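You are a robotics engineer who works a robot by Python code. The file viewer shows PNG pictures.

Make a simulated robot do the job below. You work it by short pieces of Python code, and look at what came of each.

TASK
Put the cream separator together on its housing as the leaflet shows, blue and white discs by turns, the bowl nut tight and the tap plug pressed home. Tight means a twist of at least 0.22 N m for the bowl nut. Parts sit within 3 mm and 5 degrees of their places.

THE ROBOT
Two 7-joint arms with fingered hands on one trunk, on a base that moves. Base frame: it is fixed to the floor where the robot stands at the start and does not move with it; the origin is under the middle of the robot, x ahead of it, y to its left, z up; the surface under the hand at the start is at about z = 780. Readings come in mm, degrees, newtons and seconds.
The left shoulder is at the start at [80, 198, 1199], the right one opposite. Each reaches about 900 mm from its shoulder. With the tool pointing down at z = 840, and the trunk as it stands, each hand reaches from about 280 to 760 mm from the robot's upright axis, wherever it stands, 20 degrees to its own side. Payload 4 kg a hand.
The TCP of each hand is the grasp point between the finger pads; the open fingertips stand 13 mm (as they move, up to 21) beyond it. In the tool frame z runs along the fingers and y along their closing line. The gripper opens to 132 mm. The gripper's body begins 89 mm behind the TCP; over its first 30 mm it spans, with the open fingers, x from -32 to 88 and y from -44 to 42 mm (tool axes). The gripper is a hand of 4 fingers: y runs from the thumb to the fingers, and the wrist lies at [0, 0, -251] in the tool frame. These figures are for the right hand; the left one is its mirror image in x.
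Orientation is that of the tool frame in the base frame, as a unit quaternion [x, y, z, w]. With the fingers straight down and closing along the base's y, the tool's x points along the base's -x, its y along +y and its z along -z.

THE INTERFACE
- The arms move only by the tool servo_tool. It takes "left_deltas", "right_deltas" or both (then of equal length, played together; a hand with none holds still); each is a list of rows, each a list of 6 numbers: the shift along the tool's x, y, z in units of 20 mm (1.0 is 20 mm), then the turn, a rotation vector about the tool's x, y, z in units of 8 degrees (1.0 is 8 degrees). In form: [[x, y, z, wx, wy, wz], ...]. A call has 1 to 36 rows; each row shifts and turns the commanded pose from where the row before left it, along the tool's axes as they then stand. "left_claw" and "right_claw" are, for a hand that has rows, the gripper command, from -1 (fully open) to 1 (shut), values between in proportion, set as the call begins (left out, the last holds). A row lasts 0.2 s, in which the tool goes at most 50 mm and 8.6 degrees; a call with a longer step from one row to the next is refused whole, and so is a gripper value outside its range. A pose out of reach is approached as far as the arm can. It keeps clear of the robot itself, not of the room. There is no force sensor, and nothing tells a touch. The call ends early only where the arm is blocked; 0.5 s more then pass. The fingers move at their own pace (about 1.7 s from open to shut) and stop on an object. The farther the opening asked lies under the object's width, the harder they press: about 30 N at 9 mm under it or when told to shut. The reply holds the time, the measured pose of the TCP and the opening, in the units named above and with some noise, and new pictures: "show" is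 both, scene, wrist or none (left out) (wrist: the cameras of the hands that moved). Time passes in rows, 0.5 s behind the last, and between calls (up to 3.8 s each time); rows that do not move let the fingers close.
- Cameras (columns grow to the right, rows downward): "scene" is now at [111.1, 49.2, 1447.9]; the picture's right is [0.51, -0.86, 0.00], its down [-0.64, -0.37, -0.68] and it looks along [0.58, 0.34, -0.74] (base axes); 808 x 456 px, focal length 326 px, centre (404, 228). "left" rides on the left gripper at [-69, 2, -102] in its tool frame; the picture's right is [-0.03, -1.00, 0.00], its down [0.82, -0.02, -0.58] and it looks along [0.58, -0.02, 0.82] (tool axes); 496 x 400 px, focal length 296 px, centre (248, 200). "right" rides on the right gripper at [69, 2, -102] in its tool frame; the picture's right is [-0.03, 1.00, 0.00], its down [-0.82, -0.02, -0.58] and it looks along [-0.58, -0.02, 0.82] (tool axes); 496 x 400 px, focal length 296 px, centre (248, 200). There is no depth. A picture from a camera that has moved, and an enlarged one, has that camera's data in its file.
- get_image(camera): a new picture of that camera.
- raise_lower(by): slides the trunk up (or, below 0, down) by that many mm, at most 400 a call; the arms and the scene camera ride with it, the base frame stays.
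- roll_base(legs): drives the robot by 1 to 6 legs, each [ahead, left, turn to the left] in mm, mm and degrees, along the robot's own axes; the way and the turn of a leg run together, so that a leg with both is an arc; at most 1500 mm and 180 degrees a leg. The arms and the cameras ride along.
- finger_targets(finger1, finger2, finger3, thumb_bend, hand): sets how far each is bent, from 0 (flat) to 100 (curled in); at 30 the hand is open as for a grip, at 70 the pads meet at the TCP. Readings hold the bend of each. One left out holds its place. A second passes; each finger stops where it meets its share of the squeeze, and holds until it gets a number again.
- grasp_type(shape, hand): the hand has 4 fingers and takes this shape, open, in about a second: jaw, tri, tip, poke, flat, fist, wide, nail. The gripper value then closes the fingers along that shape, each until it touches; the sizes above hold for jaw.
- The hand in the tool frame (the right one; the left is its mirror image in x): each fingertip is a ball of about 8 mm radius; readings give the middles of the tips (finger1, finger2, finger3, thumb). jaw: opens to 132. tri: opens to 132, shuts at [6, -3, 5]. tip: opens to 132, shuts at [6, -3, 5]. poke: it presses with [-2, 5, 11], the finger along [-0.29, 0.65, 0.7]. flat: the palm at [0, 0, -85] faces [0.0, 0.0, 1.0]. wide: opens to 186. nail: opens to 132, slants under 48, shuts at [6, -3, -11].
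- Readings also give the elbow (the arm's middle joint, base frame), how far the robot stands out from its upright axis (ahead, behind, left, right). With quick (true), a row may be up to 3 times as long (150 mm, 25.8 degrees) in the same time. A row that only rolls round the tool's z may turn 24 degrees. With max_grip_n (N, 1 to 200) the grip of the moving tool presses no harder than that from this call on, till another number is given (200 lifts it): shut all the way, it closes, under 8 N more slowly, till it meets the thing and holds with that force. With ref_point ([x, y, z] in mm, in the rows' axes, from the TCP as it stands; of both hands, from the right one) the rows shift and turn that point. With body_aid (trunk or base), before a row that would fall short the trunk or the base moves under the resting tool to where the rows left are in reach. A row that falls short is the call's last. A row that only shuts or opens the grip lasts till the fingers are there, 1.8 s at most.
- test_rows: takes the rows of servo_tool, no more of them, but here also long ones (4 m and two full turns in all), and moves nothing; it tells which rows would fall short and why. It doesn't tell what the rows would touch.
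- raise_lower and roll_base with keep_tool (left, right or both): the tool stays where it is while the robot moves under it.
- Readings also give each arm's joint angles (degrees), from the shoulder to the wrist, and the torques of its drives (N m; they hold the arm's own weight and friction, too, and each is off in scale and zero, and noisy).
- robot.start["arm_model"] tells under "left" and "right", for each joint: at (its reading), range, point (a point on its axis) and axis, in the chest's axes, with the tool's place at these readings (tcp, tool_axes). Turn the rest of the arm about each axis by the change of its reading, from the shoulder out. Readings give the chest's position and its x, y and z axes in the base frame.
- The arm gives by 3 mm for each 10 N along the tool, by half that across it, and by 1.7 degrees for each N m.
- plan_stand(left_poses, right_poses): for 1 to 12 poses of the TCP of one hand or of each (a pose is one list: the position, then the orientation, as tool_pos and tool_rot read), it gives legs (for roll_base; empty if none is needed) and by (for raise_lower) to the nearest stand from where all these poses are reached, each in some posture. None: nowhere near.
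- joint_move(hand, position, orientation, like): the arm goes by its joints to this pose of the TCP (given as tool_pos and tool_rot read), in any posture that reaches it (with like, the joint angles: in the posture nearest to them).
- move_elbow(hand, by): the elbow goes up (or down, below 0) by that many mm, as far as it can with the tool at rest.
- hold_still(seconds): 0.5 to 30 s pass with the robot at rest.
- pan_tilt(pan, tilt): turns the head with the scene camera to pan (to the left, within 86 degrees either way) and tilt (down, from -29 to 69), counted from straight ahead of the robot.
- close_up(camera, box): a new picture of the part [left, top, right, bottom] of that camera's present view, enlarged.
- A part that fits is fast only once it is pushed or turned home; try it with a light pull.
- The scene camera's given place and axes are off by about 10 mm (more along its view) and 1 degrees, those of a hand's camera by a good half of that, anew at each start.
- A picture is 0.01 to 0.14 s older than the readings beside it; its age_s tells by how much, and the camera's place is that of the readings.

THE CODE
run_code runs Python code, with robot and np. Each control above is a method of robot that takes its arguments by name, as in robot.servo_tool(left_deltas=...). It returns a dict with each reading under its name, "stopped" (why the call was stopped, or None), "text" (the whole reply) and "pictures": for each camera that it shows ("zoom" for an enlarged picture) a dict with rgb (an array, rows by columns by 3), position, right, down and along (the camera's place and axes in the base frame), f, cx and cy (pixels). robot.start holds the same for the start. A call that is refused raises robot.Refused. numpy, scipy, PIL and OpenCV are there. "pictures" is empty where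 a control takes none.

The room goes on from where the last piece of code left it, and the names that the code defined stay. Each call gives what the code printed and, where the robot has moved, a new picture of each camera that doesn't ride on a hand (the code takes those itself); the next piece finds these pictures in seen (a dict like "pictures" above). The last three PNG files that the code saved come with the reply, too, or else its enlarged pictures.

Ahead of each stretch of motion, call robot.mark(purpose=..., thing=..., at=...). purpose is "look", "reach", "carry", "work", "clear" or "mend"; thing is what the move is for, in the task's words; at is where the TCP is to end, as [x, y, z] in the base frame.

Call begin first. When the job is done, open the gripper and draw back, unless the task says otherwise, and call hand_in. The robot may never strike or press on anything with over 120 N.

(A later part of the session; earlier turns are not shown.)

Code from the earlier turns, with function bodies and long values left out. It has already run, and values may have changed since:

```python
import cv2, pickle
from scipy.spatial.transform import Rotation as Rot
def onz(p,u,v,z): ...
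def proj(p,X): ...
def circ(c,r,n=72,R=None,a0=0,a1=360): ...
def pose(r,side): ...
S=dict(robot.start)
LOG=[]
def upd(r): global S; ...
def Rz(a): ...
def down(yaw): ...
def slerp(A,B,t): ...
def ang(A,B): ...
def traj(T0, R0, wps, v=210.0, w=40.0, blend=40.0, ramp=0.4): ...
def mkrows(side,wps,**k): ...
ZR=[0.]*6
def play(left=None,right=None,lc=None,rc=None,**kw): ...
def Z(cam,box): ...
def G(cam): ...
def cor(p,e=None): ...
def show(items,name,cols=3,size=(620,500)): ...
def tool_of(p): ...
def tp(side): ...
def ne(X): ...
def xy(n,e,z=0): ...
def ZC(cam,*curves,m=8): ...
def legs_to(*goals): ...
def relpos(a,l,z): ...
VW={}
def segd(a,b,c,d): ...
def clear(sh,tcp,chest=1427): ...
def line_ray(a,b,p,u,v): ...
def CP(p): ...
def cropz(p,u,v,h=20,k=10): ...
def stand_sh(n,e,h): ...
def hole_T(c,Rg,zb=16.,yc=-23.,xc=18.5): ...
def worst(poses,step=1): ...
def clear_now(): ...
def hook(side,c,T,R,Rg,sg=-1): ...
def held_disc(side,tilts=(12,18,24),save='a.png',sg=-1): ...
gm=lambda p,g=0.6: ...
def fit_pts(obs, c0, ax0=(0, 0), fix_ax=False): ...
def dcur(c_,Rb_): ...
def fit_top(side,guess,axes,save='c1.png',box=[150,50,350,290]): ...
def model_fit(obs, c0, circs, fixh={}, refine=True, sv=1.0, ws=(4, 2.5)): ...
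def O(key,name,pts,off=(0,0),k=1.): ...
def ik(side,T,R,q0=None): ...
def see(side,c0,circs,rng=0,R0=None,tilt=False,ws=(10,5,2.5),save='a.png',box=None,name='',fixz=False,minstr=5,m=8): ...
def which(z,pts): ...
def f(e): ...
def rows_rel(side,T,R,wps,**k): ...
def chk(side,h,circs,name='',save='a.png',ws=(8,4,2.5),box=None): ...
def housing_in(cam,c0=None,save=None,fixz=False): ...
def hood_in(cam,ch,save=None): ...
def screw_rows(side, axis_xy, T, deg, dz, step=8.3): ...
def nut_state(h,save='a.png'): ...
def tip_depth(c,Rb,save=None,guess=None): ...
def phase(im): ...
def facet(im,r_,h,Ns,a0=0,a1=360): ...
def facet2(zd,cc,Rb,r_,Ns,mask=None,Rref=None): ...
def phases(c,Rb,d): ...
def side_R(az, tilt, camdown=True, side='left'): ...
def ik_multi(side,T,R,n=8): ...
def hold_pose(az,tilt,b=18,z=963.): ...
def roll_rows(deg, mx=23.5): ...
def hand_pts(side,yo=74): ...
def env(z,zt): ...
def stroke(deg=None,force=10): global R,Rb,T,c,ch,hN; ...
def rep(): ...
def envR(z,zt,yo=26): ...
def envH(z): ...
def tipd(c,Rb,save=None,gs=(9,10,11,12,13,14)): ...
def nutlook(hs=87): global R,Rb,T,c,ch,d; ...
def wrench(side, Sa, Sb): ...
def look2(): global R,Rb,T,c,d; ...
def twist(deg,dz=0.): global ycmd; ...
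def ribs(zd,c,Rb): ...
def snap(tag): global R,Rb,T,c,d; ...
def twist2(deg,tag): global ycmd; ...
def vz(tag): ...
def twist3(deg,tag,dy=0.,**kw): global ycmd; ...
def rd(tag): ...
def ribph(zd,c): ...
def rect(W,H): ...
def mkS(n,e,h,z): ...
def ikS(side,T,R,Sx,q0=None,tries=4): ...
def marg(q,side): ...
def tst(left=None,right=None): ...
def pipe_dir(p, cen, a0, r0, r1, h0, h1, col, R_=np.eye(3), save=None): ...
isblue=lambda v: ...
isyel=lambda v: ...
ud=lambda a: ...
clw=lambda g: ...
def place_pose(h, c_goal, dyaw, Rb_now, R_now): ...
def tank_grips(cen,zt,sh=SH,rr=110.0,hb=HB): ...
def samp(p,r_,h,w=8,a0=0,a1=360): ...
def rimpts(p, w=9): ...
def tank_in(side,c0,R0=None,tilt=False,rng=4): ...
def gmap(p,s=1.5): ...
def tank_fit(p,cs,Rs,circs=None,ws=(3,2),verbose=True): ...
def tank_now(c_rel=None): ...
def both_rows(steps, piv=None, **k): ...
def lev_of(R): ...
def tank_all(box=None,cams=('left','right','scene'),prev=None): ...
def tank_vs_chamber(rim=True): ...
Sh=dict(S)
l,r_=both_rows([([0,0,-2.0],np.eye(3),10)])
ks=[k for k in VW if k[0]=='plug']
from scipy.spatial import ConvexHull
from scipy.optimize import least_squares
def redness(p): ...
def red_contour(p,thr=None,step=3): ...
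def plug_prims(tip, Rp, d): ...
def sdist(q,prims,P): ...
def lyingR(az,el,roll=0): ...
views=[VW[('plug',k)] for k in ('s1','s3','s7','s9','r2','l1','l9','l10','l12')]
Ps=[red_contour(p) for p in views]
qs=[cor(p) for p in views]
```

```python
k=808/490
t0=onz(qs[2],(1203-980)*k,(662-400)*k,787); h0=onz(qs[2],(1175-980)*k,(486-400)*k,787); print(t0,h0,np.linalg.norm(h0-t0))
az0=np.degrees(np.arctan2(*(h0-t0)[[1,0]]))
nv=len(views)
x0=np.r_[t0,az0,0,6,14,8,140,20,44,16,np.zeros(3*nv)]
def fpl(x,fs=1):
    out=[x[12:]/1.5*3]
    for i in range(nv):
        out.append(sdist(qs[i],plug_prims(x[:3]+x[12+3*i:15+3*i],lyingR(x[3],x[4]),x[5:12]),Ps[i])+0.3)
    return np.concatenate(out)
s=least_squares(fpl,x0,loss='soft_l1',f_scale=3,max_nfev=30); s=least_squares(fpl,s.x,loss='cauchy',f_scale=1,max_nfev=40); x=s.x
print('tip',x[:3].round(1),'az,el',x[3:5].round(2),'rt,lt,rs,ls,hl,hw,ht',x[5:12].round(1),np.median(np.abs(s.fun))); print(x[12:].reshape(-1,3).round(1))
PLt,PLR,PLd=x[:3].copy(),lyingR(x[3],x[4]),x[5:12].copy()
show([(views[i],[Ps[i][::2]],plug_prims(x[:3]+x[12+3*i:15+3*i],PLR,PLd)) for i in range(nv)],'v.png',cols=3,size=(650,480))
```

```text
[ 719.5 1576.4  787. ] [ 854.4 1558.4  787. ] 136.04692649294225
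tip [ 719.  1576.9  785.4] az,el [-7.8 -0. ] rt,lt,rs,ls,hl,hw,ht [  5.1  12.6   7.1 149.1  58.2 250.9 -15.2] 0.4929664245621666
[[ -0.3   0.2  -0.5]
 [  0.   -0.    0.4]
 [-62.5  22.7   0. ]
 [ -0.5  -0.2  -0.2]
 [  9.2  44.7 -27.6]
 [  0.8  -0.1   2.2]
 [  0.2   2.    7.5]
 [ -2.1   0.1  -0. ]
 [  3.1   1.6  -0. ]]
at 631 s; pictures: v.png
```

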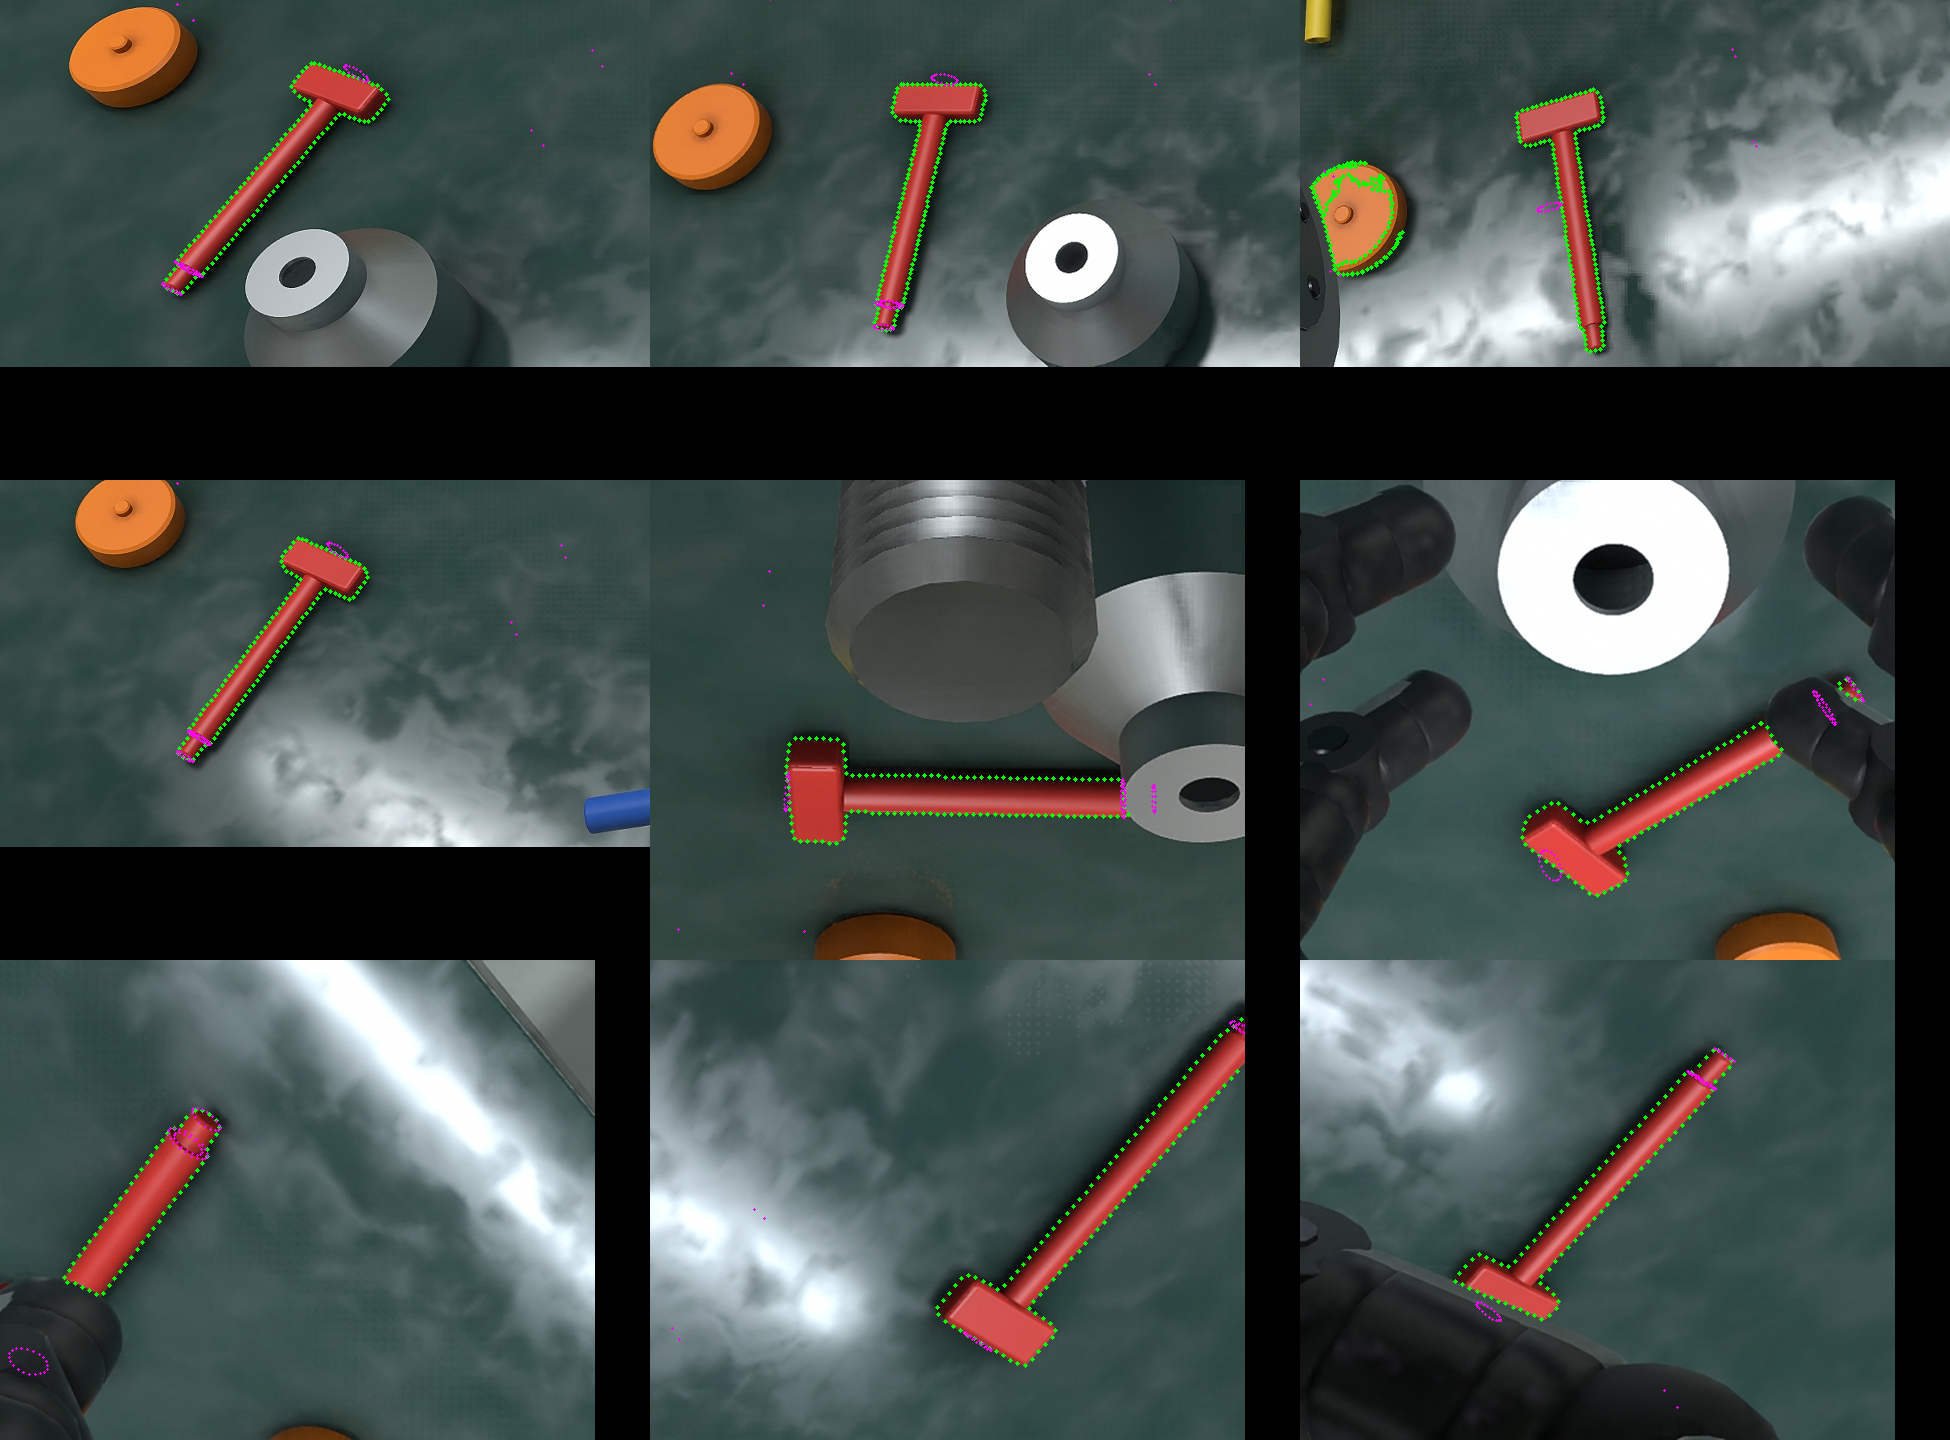

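```python
Ps[2]=Ps[2][Ps[2][:,0]>200]
x0=np.r_[719,1576.9,785.4,-7.8,0.5,5.1,12.6,7.1,127,16,38,16,np.zeros(3*nv)]
s=least_squares(fpl,x0,loss='soft_l1',f_scale=1.5,max_nfev=30); s=least_squares(fpl,s.x,loss='cauchy',f_scale=1,max_nfev=40); x=s.x
print('tip',x[:3].round(1),'az,el',x[3:5].round(2),'rt,lt,rs,ls,hl,hw,ht',x[5:12].round(1),np.median(np.abs(s.fun))); print(x[12:].reshape(-1,3).round(1))
PLt,PLR,PLd=x[:3].copy(),lyingR(x[3],x[4]),x[5:12].copy()
show([(views[i],[Ps[i][::4]],plug_prims(x[:3]+x[12+3*i:15+3*i],PLR,PLd)) for i in range(nv)],'v.png',cols=3,size=(650,480))
print(ne(PLt),ne(PLt+PLR[:,2]*140))
```

```text
tip [ 719.6 1578.4  782.8] az,el [-8.   0.1] rt,lt,rs,ls,hl,hw,ht [  5.1  12.7   7.1 125.6  18.8  48.4  12.6] 0.28903532767135404
[[ -0.1   0.8   0. ]
 [  0.1  -0.   -0.2]
 [ -0.2  -1.   -0.1]
 [ -0.2  -0.4   0.2]
 [  8.5  31.6 -17.7]
 [  0.8  -0.    3. ]
 [ -0.    0.4   9.3]
 [  0.8  -3.6   5.2]
 [ -0.2   2.5  -0.1]]
[ 542.1 1647.8] [ 682.  1643.8]
at 631 s; pictures: v.png
```

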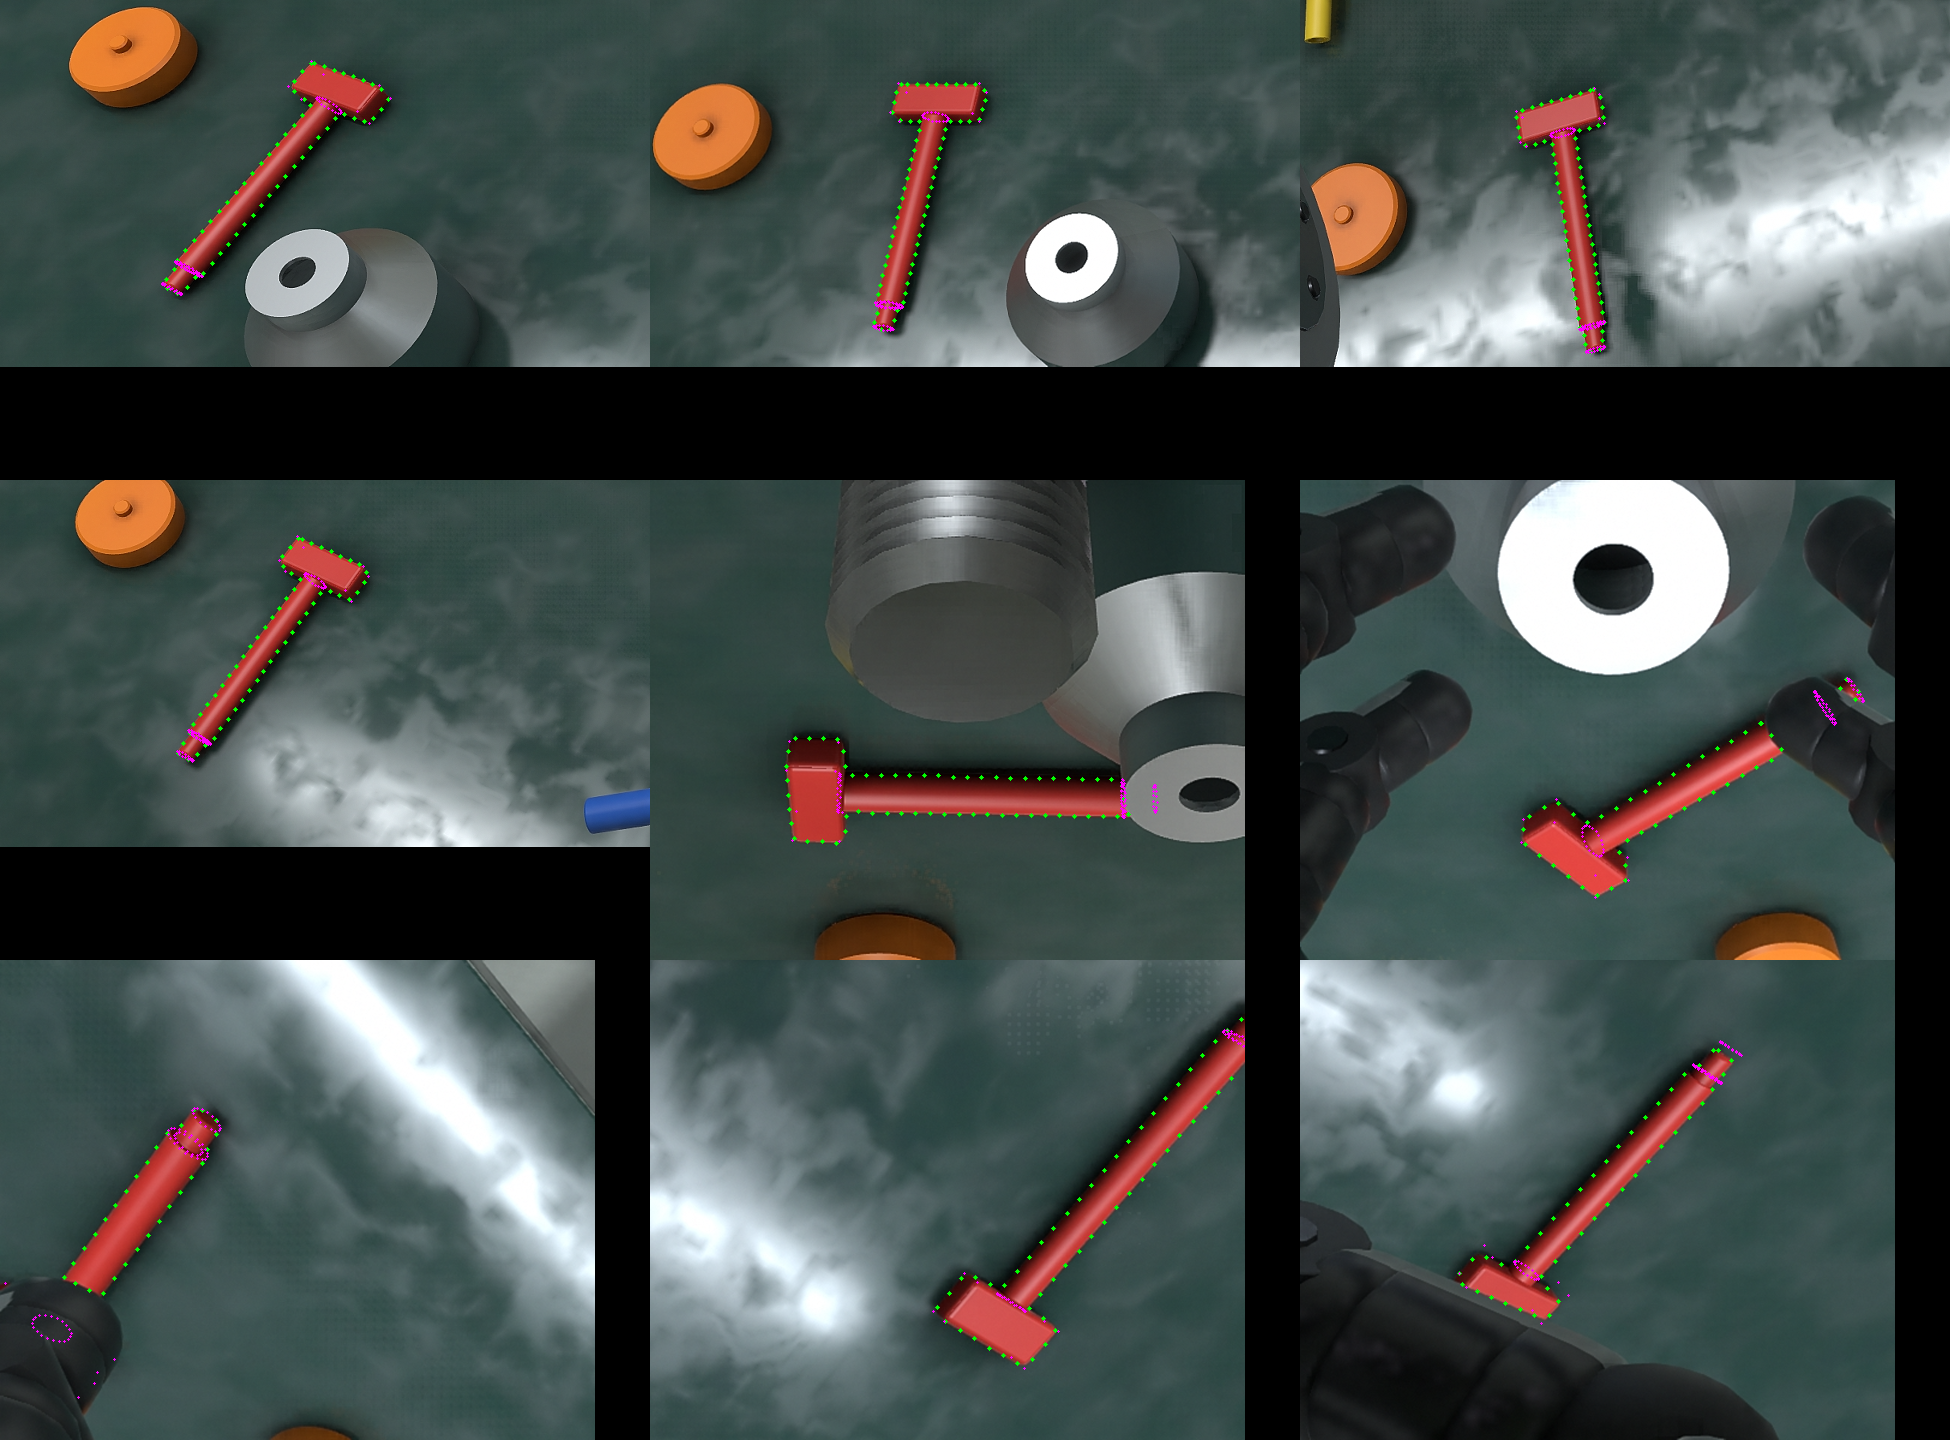

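```python
PLt=np.array([719.0,1576.9,786.]); PAZ=-8.1; u=ud(PAZ)
# fingertip z against the opening, from my readings
D=np.array([(r['left_finger_gap'],np.mean(np.array(r['left_fingertips'])[:,2]),np.mean(np.abs(np.array(r['left_fingertips'])[:,1]))) for r in LOG if r.get('left_shape')=='jaw' and 'left_fingertips' in r])
for g in (0,14,25,35,45,55,65,75,90,110):
    m=np.abs(D[:,0]-g)<5
    if m.any(): print(g,D[m].mean(0).round(1),m.sum())
TH=30
def pickR(th,az=PAZ):
    u=ud(az); z=-np.sin(np.radians(th))*u-np.cos(np.radians(th))*np.array([0,0,1.]); x=-(np.cos(np.radians(th))*u-np.sin(np.radians(th))*np.array([0,0,1.])); return np.stack([x,np.cross(z,x),z],1)
Rp=pickR(TH); PAD=np.array([-18,0,12.4]); Hh=PLt+135*u; Hh[2]=788.5; Tp=Hh-Rp@PAD; print('pick',Tp.round(1),ne(Tp))
Ri=side_R(-8.6,TH,camdown=False,side='left'); print(Ri.round(2),ang(Rp,Ri))
Ti=np.array([749,1162.8,1212.])-Ri@PAD; print('ins',Ti.round(1))
for n in (-25,60,140,220,300):
    for e in (1262,1150):
        Sx=mkS(n,e,-2.3,1433)
        print(n,e,'pick',ikS('left',Tp,Rp,Sx,q0=[0,20,20,40,140,120,-70]),'ins',ikS('left',Ti,Ri,Sx,q0=[-20,20,60,90,120,100,-70]),'high',ikS('left',Ti+[0,0,125],Ri,Sx,q0=[-20,20,60,90,120,100,-70]))
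```

```text
0 [0.2 2.9 4. ] 1
25 [25.   4.4 19.1] 9
45 [43.8  1.4 26.7] 1
55 [57.5  4.6 37.1] 2
65 [66.7  4.7 40.1] 41
75 [74.6  5.  46.6] 7
90 [86.4  5.3 51.2] 2
pick [ 843.4 1559.2  808.2] [ 667.2 1642.3]
[[-0.5  0.1  0.9]
 [ 0.1  1.  -0.1]
 [-0.9 -0.  -0.5]] 90.00109082385994
ins [ 729.5 1165.8 1202.6]
-25 1262 pick (array([  17.,   59.,  -12.,   19.,  150.,   79., -127.]), 134.3) ins (array([-31.,   2.,  33.,  98., 125.,  93., -95.]), 0.0) high (array([ -31.,    2.,   62.,   80.,  119.,  108., -107.]), 0.0)
-25 1150 pick (array([  25.,   60.,  -12.,   19.,  149.,   73., -133.]), 155.5) ins (array([ -14.,   -0.,   23.,  115.,  139.,   95., -109.]), 0.0) high (array([ -14.,    0.,   55.,   98.,  130.,  114., -121.]), 0.0)
60 1262 pick (array([  18.,   57.,  -12.,   19.,  146.,   88., -132.]), 87.9) ins (array([-39., -14.,  41., 108., 116., 100., -94.]), 0.0) high (array([ -39.,  -13.,   70.,   92.,  108.,  117., -110.]), 0.0)
60 1150 pick (array([  28.,   58.,  -12.,   19.,  144.,   81., -138.]), 110.1) ins (array([ -20.,  -23.,   40.,  121.,  134.,   95., -105.]), 0.0) high (array([ -20.,  -22.,   70.,  106.,  123.,  118., -121.]), 0.0)
140 1262 pick (array([  21.,   55.,  -12.,   19.,  142.,   95., -136.]), 46.9) ins (array([-51., -28.,  48., 114., 104., 107., -90.]), 0.0) high (array([ -51.,  -24.,   74.,  103.,   92.,  126., -113.]), 0.0)
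140 1150 pick (array([  30.,   56.,  -12.,   19.,  140.,   88., -142.]), 70.4) ins (array([-29., -42.,  46., 130., 126.,  94., -97.]), 0.0) high (array([ -29.,  -37.,   73.,  121.,  111.,  124., -122.]), 0.0)
220 1262 pick (array([  23.,   52.,  -12.,   19.,  137.,  102., -141.]), 8.5) ins (array([-68., -36.,  49., 121.,  85., 120., -88.]), 0.0) high (array([ -68.,  -33.,   77.,  110.,   70.,  138., -117.]), 0.0)
220 1150 pick (array([  34.,   54.,  -12.,   19.,  136.,   94., -147.]), 33.7) ins (array([-50., -56.,  43., 142., 107.,  99., -83.]), 0.0) high (array([ -50.,  -48.,   71.,  136.,   87.,  134., -123.]), 0.0)
300 1262 pick (array([  27.,   11.,   33.,   23.,  128.,  116., -153.]), 0.0) ins (array([-90., -43.,  54., 120.,  59., 141., -92.]), 0.0) high (array([ -90.,  -41.,   82.,  110.,   38.,  157., -125.]), 0.0)
300 1150 pick (array([  39.,   51.,  -12.,   19.,  131.,   99., -152.]), 0.2) ins (array([-93., -62.,  40., 146.,  61., 139., -82.]), 0.0) high (array([ -92.,  -59.,   73.,  141.,   27.,  164., -136.]), 0.0)
at 631 s; pictures: none, as the robot has not moved
```

```python
seen_=set()
for r in LOG:
    for sd in ('left','right'):
        if r.get(sd+'_shape') in('jaw','wide') and sd+'_fingertips' in r:
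            key=(sd,r[sd+'_shape'],int(r[sd+'_finger_gap']//8))
            if key not in seen_ and r[sd+'_finger_gap']<80: seen_.add(key); print(key[:2],r['t'],r[sd+'_finger_gap'],r[sd+'_fingertips'],r[sd+'_bend'])
PAD=np.array([-18,0,5.]); Tp=Hh-Rp@PAD; Ti=np.array([749,1162.8,1212.])-Ri@PAD
for th in (25,30):
  Rp_=pickR(th); Tp_=Hh-Rp_@PAD
  for n,e,h in ((295,1300,-2.3),(295,1380,-2.3),(295,1450,-2.3),(295,1400,-15)):
    for z in (1433,1400):
        print(th,n,e,h,z,ikS('left',Tp_,Rp_,mkS(n,e,h,z),q0=[10,20,20,40,140,120,-130]))
print(S['stands out'],S['trunk travel left (down, up)'])
```

```text
('right', 'jaw') 9.9 56.1 [[18.2, 36.4, 4.5], [-18.3, 36.0, 5.0], [-18.0, -35.7, 4.4], [17.4, -35.7, 5.5]] [53.0, 53.0, 53.0, 53.0]
('right', 'jaw') 17.3 33.8 [[17.7, 17.6, 2.1], [-18.2, 17.9, 2.6], [-18.0, -18.1, 0.7], [18.6, -20.8, 3.6]] [65.0, 65.0, 65.0, 60.0]
('right', 'jaw') 18.6 11.2 [[18.5, 16.9, 5.6], [-18.9, 7.2, 5.4], [-18.0, -5.9, 6.5], [18.4, -17.8, 5.8]] [65.0, 70.0, 70.0, 64.0]
('right', 'jaw') 39.6 17.9 [[18.8, 16.6, 4.1], [-18.3, 8.0, 3.5], [-17.3, -8.0, 4.2], [18.2, -17.6, 4.2]] [65.0, 70.0, 70.0, 62.0]
('right', 'jaw') 54.3 79.9 [[18.0, 47.6, 6.1], [-17.7, 47.1, 5.3], [-18.1, -47.8, 5.1], [20.1, -48.9, 4.6]] [46.0, 47.0, 46.0, 46.0]
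('right', 'jaw') 61.8 30.1 [[18.3, 20.9, 5.3], [-18.4, 21.4, 4.9], [-18.1, -21.6, 4.6], [18.6, -21.7, 4.9]] [62.0, 62.0, 62.0, 61.0]
('right', 'jaw') 69.6 54.1 [[18.0, 35.2, 4.8], [-17.3, 35.0, 5.4], [-17.6, -33.7, 4.5], [17.0, -34.5, 5.0]] [54.0, 54.0, 54.0, 54.0]
('right', 'jaw') 97.6 0.0 [[17.2, 5.2, 4.0], [-17.7, 5.7, 5.3], [-17.7, -6.2, 6.6], [19.2, -6.1, 5.6]] [71.0, 71.0, 71.0, 70.0]
('right', 'jaw') 98.6 40.5 [[17.6, 27.6, 5.1], [-18.0, 27.5, 4.6], [-18.4, -29.0, 4.5], [18.2, -29.0, 4.6]] [58.0, 58.0, 58.0, 58.0]
('right', 'jaw') 149.9 69.5 [[18.0, 43.6, 5.4], [-18.1, 42.9, 5.0], [-17.2, -42.8, 6.2], [19.7, -43.5, 4.7]] [49.0, 49.0, 49.0, 49.0]
('left', 'jaw') 323.4 57.5 [[-17.6, 37.0, 3.7], [17.9, 37.6, 4.5], [18.7, -37.0, 4.7], [-17.6, -36.7, 5.7]] [53.0, 53.0, 53.0, 53.0]
('left', 'jaw') 326.2 29.1 [[-17.9, 22.5, 4.8], [18.6, 22.0, 6.0], [17.7, -21.4, 4.9], [-18.7, -21.6, 4.2]] [61.0, 61.0, 62.0, 62.0]
('left', 'jaw') 335.4 23.6 [[-18.0, 18.4, 4.4], [17.7, 17.8, 3.8], [17.4, -17.2, 3.8], [-18.9, -15.6, 3.9]] [63.0, 64.0, 65.0, 64.0]
('left', 'jaw') 384.8 76.1 [[-18.2, 43.7, 4.7], [17.7, 50.4, 6.4], [17.9, -49.7, 4.9], [-19.5, -43.2, 4.3]] [49.0, 44.0, 45.0, 48.0]
('left', 'jaw') 418.4 43.8 [[-18.3, 13.9, -1.0], [18.7, 37.2, 3.0], [18.2, -36.9, 2.7], [-18.2, -18.9, 1.0]] [69.0, 53.0, 54.0, 59.0]
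('left', 'jaw') 432.0 0.2 [[-18.3, 1.9, 2.7], [18.5, -0.5, 1.5], [17.5, -8.9, 2.0], [-18.4, -4.7, 5.3]] [73.0, 75.0, 71.0, 70.0]
('left', 'jaw') 452.5 67.9 [[-17.7, 45.4, 5.1], [18.4, 33.4, 4.6], [18.9, -33.8, 4.6], [-18.6, -48.2, 5.0]] [47.0, 55.0, 55.0, 48.0]
('left', 'wide') 570.6 46.2 [[-17.8, 29.3, 5.0], [18.2, 28.2, 3.5], [18.4, -28.8, 4.3], [-18.7, -31.1, 3.9]] [57.0, 58.0, 57.0, 55.0]
('left', 'wide') 589.8 59.5 [[-17.8, 37.5, 5.0], [18.2, 37.2, 4.5], [18.0, -37.0, 5.2], [-18.5, -36.5, 5.0]] [52.0, 52.0, 52.0, 52.0]
('left', 'wide') 593.6 52.0 [[-18.9, 32.8, 4.1], [17.3, 34.0, 6.3], [17.7, -34.5, 5.5], [-18.5, -34.1, 5.0]] [55.0, 54.0, 54.0, 54.0]
('right', 'wide') 593.6 51.6 [[18.3, 33.6, 4.9], [-18.3, 34.0, 5.2], [-18.0, -34.0, 5.5], [18.4, -33.6, 5.1]] [54.0, 54.0, 54.0, 54.0]
('left', 'wide') 604.8 10.7 [[-17.4, 11.8, 6.1], [17.7, 11.4, 6.5], [18.1, -14.7, 5.7], [-19.1, -15.8, 5.7]] [67.0, 68.0, 66.0, 66.0]
('right', 'wide') 604.8 10.0 [[18.2, 15.4, 5.3], [-17.6, 11.2, 6.4], [-17.9, -15.2, 5.2], [18.7, -12.7, 5.6]] [66.0, 68.0, 66.0, 67.0]
('left', 'wide') 605.6 0.2 [[-17.7, 7.0, 6.1], [18.7, 4.4, 5.7], [18.2, -9.1, 4.6], [-18.7, -6.4, 4.9]] [70.0, 71.0, 69.0, 69.0]
('right', 'wide') 605.6 0.1 [[18.1, 7.9, 5.6], [-17.9, 8.3, 4.9], [-17.6, -5.5, 5.0], [18.9, -8.0, 4.8]] [70.0, 70.0, 71.0, 70.0]
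25 295 1300 -2.3 1433 (array([  23.,   -1.,   44.,   26.,  133.,  114., -149.]), 0.0)
25 295 1300 -2.3 1400 (array([  23.,   -7.,   56.,   23.,  131.,  118., -152.]), 0.0)
25 295 1380 -2.3 1433 (array([  12.,   -7.,   47.,   31.,  136.,  118., -141.]), 0.0)
25 295 1380 -2.3 1400 (array([  12.,  -13.,   60.,   27.,  133.,  122., -143.]), 0.0)
25 295 1450 -2.3 1433 (array([   2.,   -7.,   42.,   39.,  137.,  122., -133.]), 0.0)
25 295 1450 -2.3 1400 (array([   2.,  -14.,   58.,   32.,  136.,  125., -135.]), 0.0)
25 295 1400 -15 1433 (array([  27.,  -19.,   57.,   31.,  136.,  116., -141.]), 0.0)
25 295 1400 -15 1400 (array([  27.,  -25.,   68.,   30.,  133.,  121., -144.]), 0.0)
30 295 1300 -2.3 1433 (array([  22.,    8.,   35.,   24.,  130.,  118., -150.]), 0.0)
30 295 1300 -2.3 1400 (array([  22.,    1.,   49.,   21.,  127.,  123., -153.]), 0.0)
30 295 1380 -2.3 1433 (array([  12.,    1.,   40.,   27.,  133.,  122., -142.]), 0.0)
30 295 1380 -2.3 1400 (array([  12.,   -6.,   54.,   24.,  130.,  127., -146.]), 0.0)
30 295 1450 -2.3 1433 (array([   2.,   -0.,   39.,   32.,  136.,  125., -135.]), 0.0)
30 295 1450 -2.3 1400 (array([   2.,   -7.,   53.,   26.,  133.,  129., -138.]), 0.0)
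30 295 1400 -15 1433 (array([  26.,  -12.,   53.,   27.,  133.,  121., -143.]), 0.0)
30 295 1400 -15 1400 (array([  26.,  -18.,   65.,   24.,  130.,  125., -146.]), 0.0)
[642.0, 275.0, 278.0, 278.0] [-843.0, -3.0]
at 631 s; pictures: none, as the robot has not moved
```

```python
NB=(293,1380,-2.3)
Bp=xy(NB[0],NB[1]); hp=NB[2]-6.3
x,y,h=S['robot x, y, heading']; B0=np.array([x,y,0.])
pre=Tp-Rp[:,2]*35+[0,0,85]; prel=Rz(hp).T@(pre-Bp); print('pre rel',prel.round())
Rpre=Rz(h-hp)@Rp
TL,RL=pose(S,'left'); TR,RR=pose(S,'right')
wl=[(TL+[0,0,46],RL,90),(relpos(585,275,1212),down(196.4-55),200),(relpos(505,290,1070),slerp(down(196.4-140),Rz(50)@Rpre,0.25),200),(relpos(*prel),Rpre,200)]
wr=[(TR+[0,0,46],RR,90),(relpos(560,-270,1212),down(-33),160),(relpos(470,-420,1170),down(-40),160)]
l=mkrows('left',wl,blend=22,w=42); r_=mkrows('right',wr,blend=22)
tst(l,r_)
# clearance of the hands from the tank along the way
def tank_clear(P):
    P=np.atleast_2d(P); r=np.linalg.norm(P[:,:2]-[749,1162.8],axis=1); z=P[:,2]
    return np.hypot(np.maximum(np.abs(r-111.2)-1.6,0),np.maximum(z-1186.1,0)+np.maximum(1130-z,0))
for sd,w in (('left',wl),('right',wr)):
    T,R=pose(S,sd); ps=traj(T,R,w,blend=22,w=42); out=[]
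    for p,Q in ps:
        tips=np.array([[a*18,b*43,5] for a in(-1,1) for b in(-1,1)])@Q.T+p; out.append(round(float(tank_clear(tips).min()-8)))
    print(sd,out)
```

```text
pre rel [377. 277. 917.]
29 rows: right hand would fall short: row 12, 14 (row 12: joint 3, 6 at its end (1 is at the shoulder); short by 21.0 mm and 1.0 degrees; another posture of the arm reaches the last pose; with body_aid the robot looks for a place from which the rows are in reach)
left [29, 29, 33, 20, 15, 26, 48, 73, 100, 117, 126, 135, 145, 155, 160, 157, 156, 156, 159, 165, 175, 190, 208, 228, 250, 271, 293, 310, 316]
right [30, 30, 32, 24, 15, 31, 58, 87, 116, 145, 173, 202, 231, 260, 282, 289]
at 631 s; pictures: scene
```

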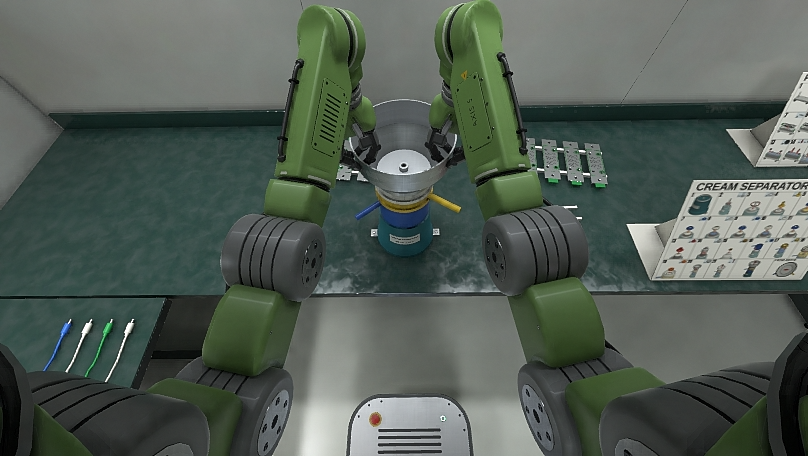

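```python
def lean(az,deg): return Rot.from_rotvec(-ud(az+90)*np.radians(deg)).as_matrix()
wr=[(TR+[0,0,46],RR,90),(relpos(590,-260,1214),lean(h-10,10)@down(-33),160),(relpos(520,-400,1150),lean(h-20,28)@down(-33),160)]
r_=mkrows('right',wr,blend=22)
print(tst(None,r_),tst(l,None),tst(l,r_))
print(ik('right',wr[-1][0],wr[-1][1]))
```

```text
15 rows: every row is in reach
29 rows: every row is in reach
29 rows: every row is in reach
True True True
(array([ 26., -21.,  78.,  71., 139., 124.,  47.]), 0.0)
at 631 s; pictures: scene
```

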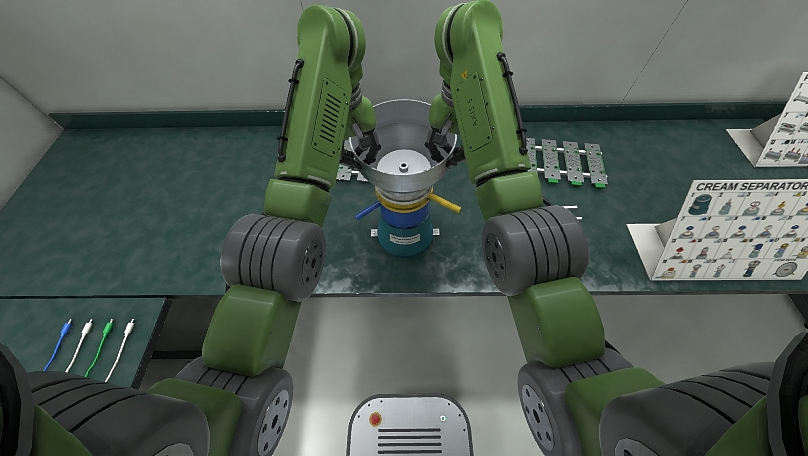

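```python
robot.mark(purpose='clear',thing='tank',at=[float(v) for v in wr[-1][0]])
play(left=[ZR],right=[ZR],lc=clw(70),rc=clw(60)); rep()
if min(S['left_finger_gap'],S['right_finger_gap'])>25:
    TL,RL=pose(S,'left'); TR,RR=pose(S,'right')
    wl[0]=(np.r_[TL[:2],1214.],RL,90); wr[0]=(np.r_[TR[:2],1214.],RR,90)
    l=mkrows('left',wl,blend=22,w=42); r_=mkrows('right',wr,blend=22)
    play(left=l,right=r_); rep(); print(S['left_joint angles'],S['left_elbow'],S['right_elbow'])
    zt=ZC('scene',circ([749,1163,1186],120),circ([749,1163,1000],100),m=3)
    c,R,it=tank_fit(zt,[np.array([749+a,1162.8+b,1065.7]) for a in(-2,0,2) for b in(-2,0,2)],[np.eye(3)]*9)
    show([it],'v.png',size=(1200,680))
```

```text
t 632.6 R [690.3, 1073.8, 1166.6] gap 59.1 q7 67.2 tq [-2.04, 17.63, 19.1, 7.64, -0.06, 0.13, -0.2] [[18.2, 37.3, 5.0], [-18.3, 37.0, 5.1], [-17.3, -38.1, 4.9], [17.9, -37.4, 5.6]]
   L [715.2, 1262.6, 1166.6] 69.0 [[-18.7, 43.0, 5.6], [17.7, 41.9, 4.8], [17.8, -42.2, 5.4], [-19.1, -43.0, 4.6]] [0.73, 20.82, 9.68, 5.02, -0.1, 0.01, -0.44] [116.1, 1252.8, 1433.5]
t 639.6 R [568.4, 784.7, 1150.7] gap 59.4 q7 47.0 tq [-1.92, 10.48, 17.35, 7.85, -0.02, -0.14, -0.16] [[18.2, 37.3, 5.0], [-18.1, 37.9, 4.9], [-17.3, -38.1, 4.9], [17.9, -37.4, 5.6]]
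   L [524.5, 1474.0, 915.3] 68.9 [[-18.7, 43.0, 5.6], [17.6, 43.0, 5.3], [17.8, -42.2, 5.4], [-19.1, -43.0, 4.6]] [0.48, 14.33, 9.18, 4.64, -0.15, 0.15, -0.38] [115.7, 1253.4, 1409.7]
[10.9, -11.2, 86.9, 1.3, 123.7, 135.8, -151.5] [357.1, 1446.1, 1236.7] [243.0, 991.8, 1217.3]
scene tank [ 748.6 1162.8 1066. ] rim [ 748.5 1162.9 1186.4] tilt [-0.1  0.1] err 0.15 n 627
at 640 s; pictures: scene, v.png
```

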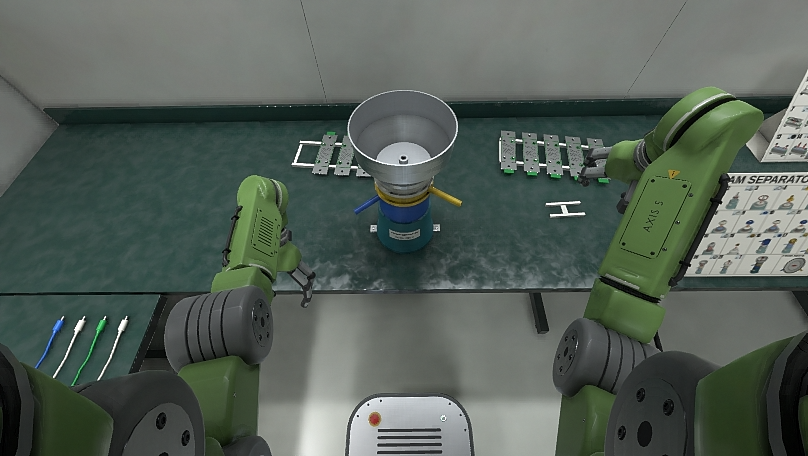

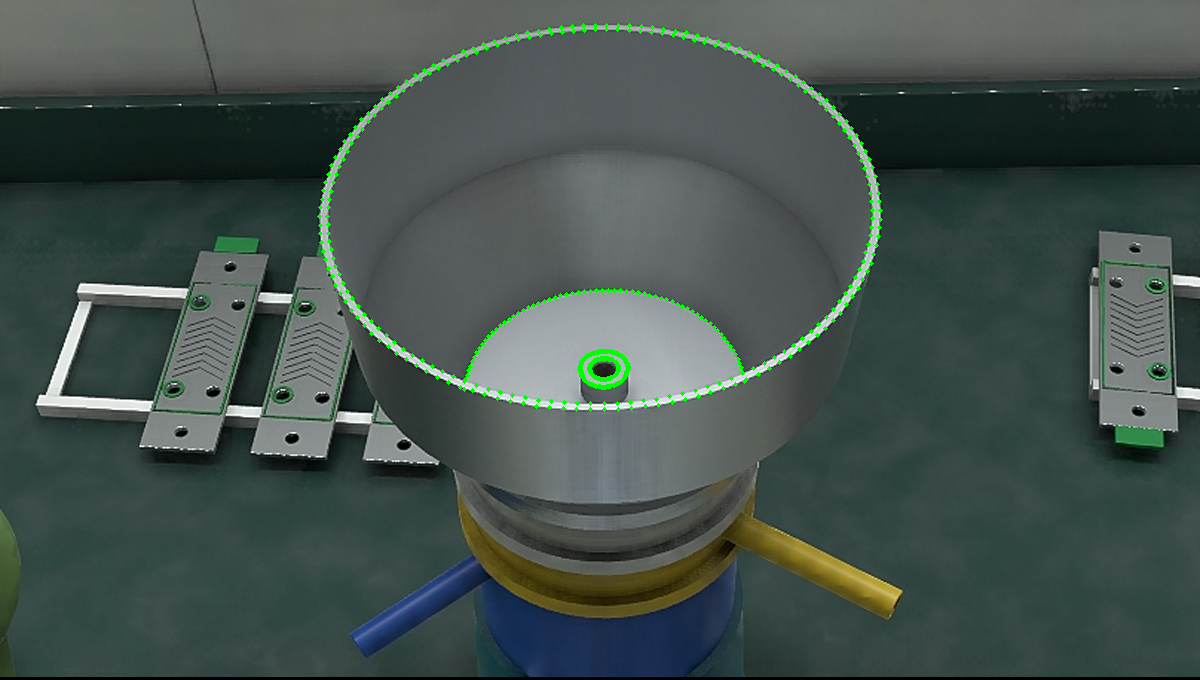

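```python
NB=(292,1315,-2.3)
robot.mark(purpose='reach',thing='tap plug',at=[float(v) for v in Tp])
r=upd(robot.roll_base(legs=legs_to(NB))); print(r['stopped'],r['robot x, y, heading'],ne(r['robot x, y, heading'][:2]))
upd(robot.hold_still(seconds=0.8)); rep()
def plug_fit(ps,tip,Rq,dims=None,free='lying',sv=None):
    dims=PLd if dims is None else dims
    qs=[cor(p) for p in ps]; Pc=[]
    for p,q in zip(ps,qs):
        P=red_contour(p,step=2); Pc.append(P)
    def pz(x):
        if free=='lying': return tip+np.r_[x[:2],0],Rz(x[2])@Rq
        if free=='lyingz': return tip+np.r_[x[:2],x[3]],Rz(x[2])@Rq
        Rn=Rq@Rot.from_rotvec(np.radians(x[3:6])).as_matrix(); return tip+Rq[:,2]*135+x[:3]-Rn[:,2]*135,Rn
    def f(x):
        t,R=pz(x); return np.concatenate([sdist(q,plug_prims(t,R,dims),P)+0.3 for q,P in zip(qs,Pc)]+[x*0.05])
    x=np.zeros({'lying':3,'lyingz':4,'full':6}[free])
    s=least_squares(f,x,loss='soft_l1',f_scale=2); s=least_squares(f,s.x,loss='cauchy',f_scale=0.8); t,R=pz(s.x)
    return t,R,float(np.median(np.abs(s.fun))),[(p,[P[::4]],plug_prims(t,R,dims)) for p,P in zip(ps,Pc)]
PLR=lyingR(PAZ,0); PLd=np.array([5.1,12.7,7.1,125.6,18.8,48.4,13.5])
pl=np.vstack(plug_prims(PLt,PLR,PLd)); its=[]
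for cam in ('left','scene'):
    try:
        p=ZC(cam,pl,m=12); t,R,e,it=plug_fit([p],PLt,PLR); print(cam,t.round(1),np.degrees(np.arctan2(R[1,2],R[0,2])).round(1),e); its+=it
    except Exception as ex: print(cam,ex)
its.append((G('left'),[],[])); show(its,'v.png')
```

```text
None [433.0, 1278.1, -8.3] [ 290.1 1317.9]
t 643.4 R [892.4, 805.3, 1147.1] gap 59.4 q7 47.1 tq [-2.21, 10.07, 17.83, 8.16, -0.12, 0.09, -0.16] [[18.2, 37.3, 5.0], [-18.1, 37.9, 4.9], [-17.3, -38.1, 4.9], [17.9, -37.4, 5.6]]
   L [848.4, 1495.5, 913.0] 68.9 [[-18.7, 43.0, 5.6], [17.6, 43.0, 5.3], [17.8, -42.2, 5.4], [-19.1, -43.0, 4.6]] [0.76, 13.82, 9.19, 4.76, -0.09, 0.17, -0.41] [438.7, 1275.1, 1409.4]
left [ 716.8 1578.2  786. ] -8.2 0.4368936227212615
scene [ 717.9 1576.4  786. ] -7.9 0.402257036598553
at 643 s; pictures: scene, v.png
```

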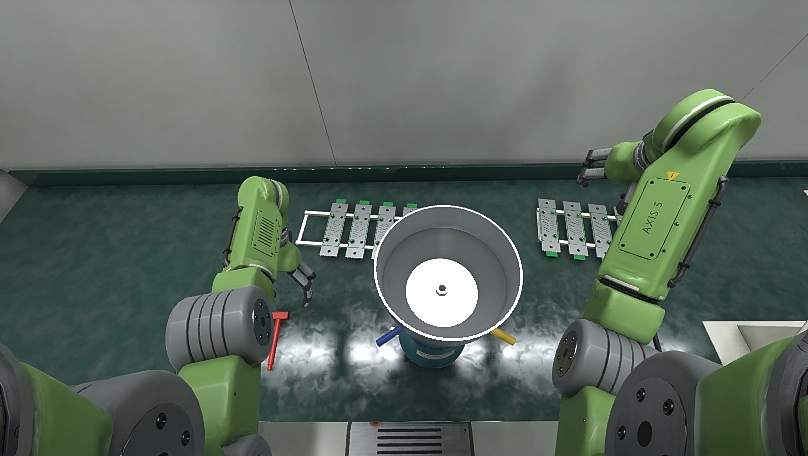

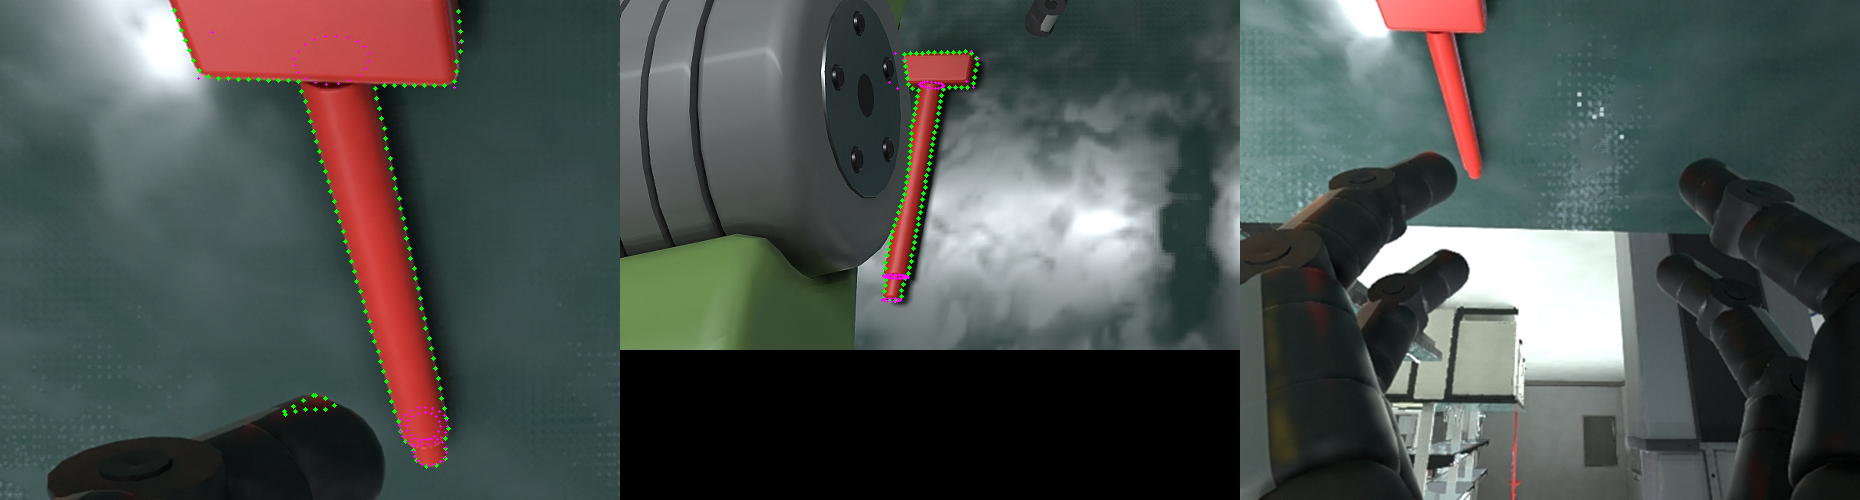

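```python
PLt=np.array([717.8,1576.9,786.]); Hh=PLt+135*u; Hh[2]=788.6; Tp=Hh-Rp@PAD; print(Tp)
T,R=tp('left')
rows=rows_rel('left',T,R,[(Tp+[0,0,50],Rp,150),(Tp+[0,0,20],Rp,90)],blend=25)
if tst(rows):
    robot.mark(purpose='reach',thing='tap plug',at=[float(v) for v in Tp])
    play(left=rows); rep(); print(S['left_joint angles'])
    p=Z('left',[100,0,400,242]); T,R=tool_of(p)
    t,Rq,e,it=plug_fit([p],PLt,PLR,free='lyingz'); print(t.round(1),np.degrees(np.arctan2(Rq[1,2],Rq[0,2])).round(1),e)
    Hc=t+Rq[:,2]*135; print('handle',Hc.round(1),'pads',(T+R@PAD).round(1),'in tool',(R.T@(Hc-T)).round(1),'rot err',np.degrees(Rot.from_matrix(R@Rp.T).as_rotvec()).round(1))
    show(it+[(G('left'),[],[])],'v.png',size=(800,640))
```

```text
[ 838.5 1559.7  801.9]
7 rows: every row is in reach
t 645.9 R [892.1, 805.4, 1147.3] gap 59.4 q7 47.3 tq [-2.03, 9.74, 17.95, 7.72, -0.09, -0.02, -0.2] [[18.2, 37.3, 5.0], [-18.1, 37.9, 4.9], [-17.3, -38.1, 4.9], [17.9, -37.4, 5.6]]
   L [840.1, 1560.2, 824.4] 68.9 [[-18.7, 43.0, 5.6], [17.6, 43.0, 5.3], [17.8, -42.2, 5.4], [-19.1, -43.0, 4.6]] [1.07, 14.97, 8.74, 4.47, -0.28, 0.19, -0.47] [439.0, 1273.7, 1405.4]
[19.4, -2.7, 63.5, 7.8, 129.5, 119.8, -148.7]
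[ 715.9 1577.1  788.6] -7.9 0.7136243358951475
handle [ 849.6 1558.5  788.6] pads [ 851.8 1557.8  811.8] in tool [-27.6   0.2  26.3] rot err [ 0.2 -0.1 -0. ]
at 646 s; pictures: scene, v.png
```

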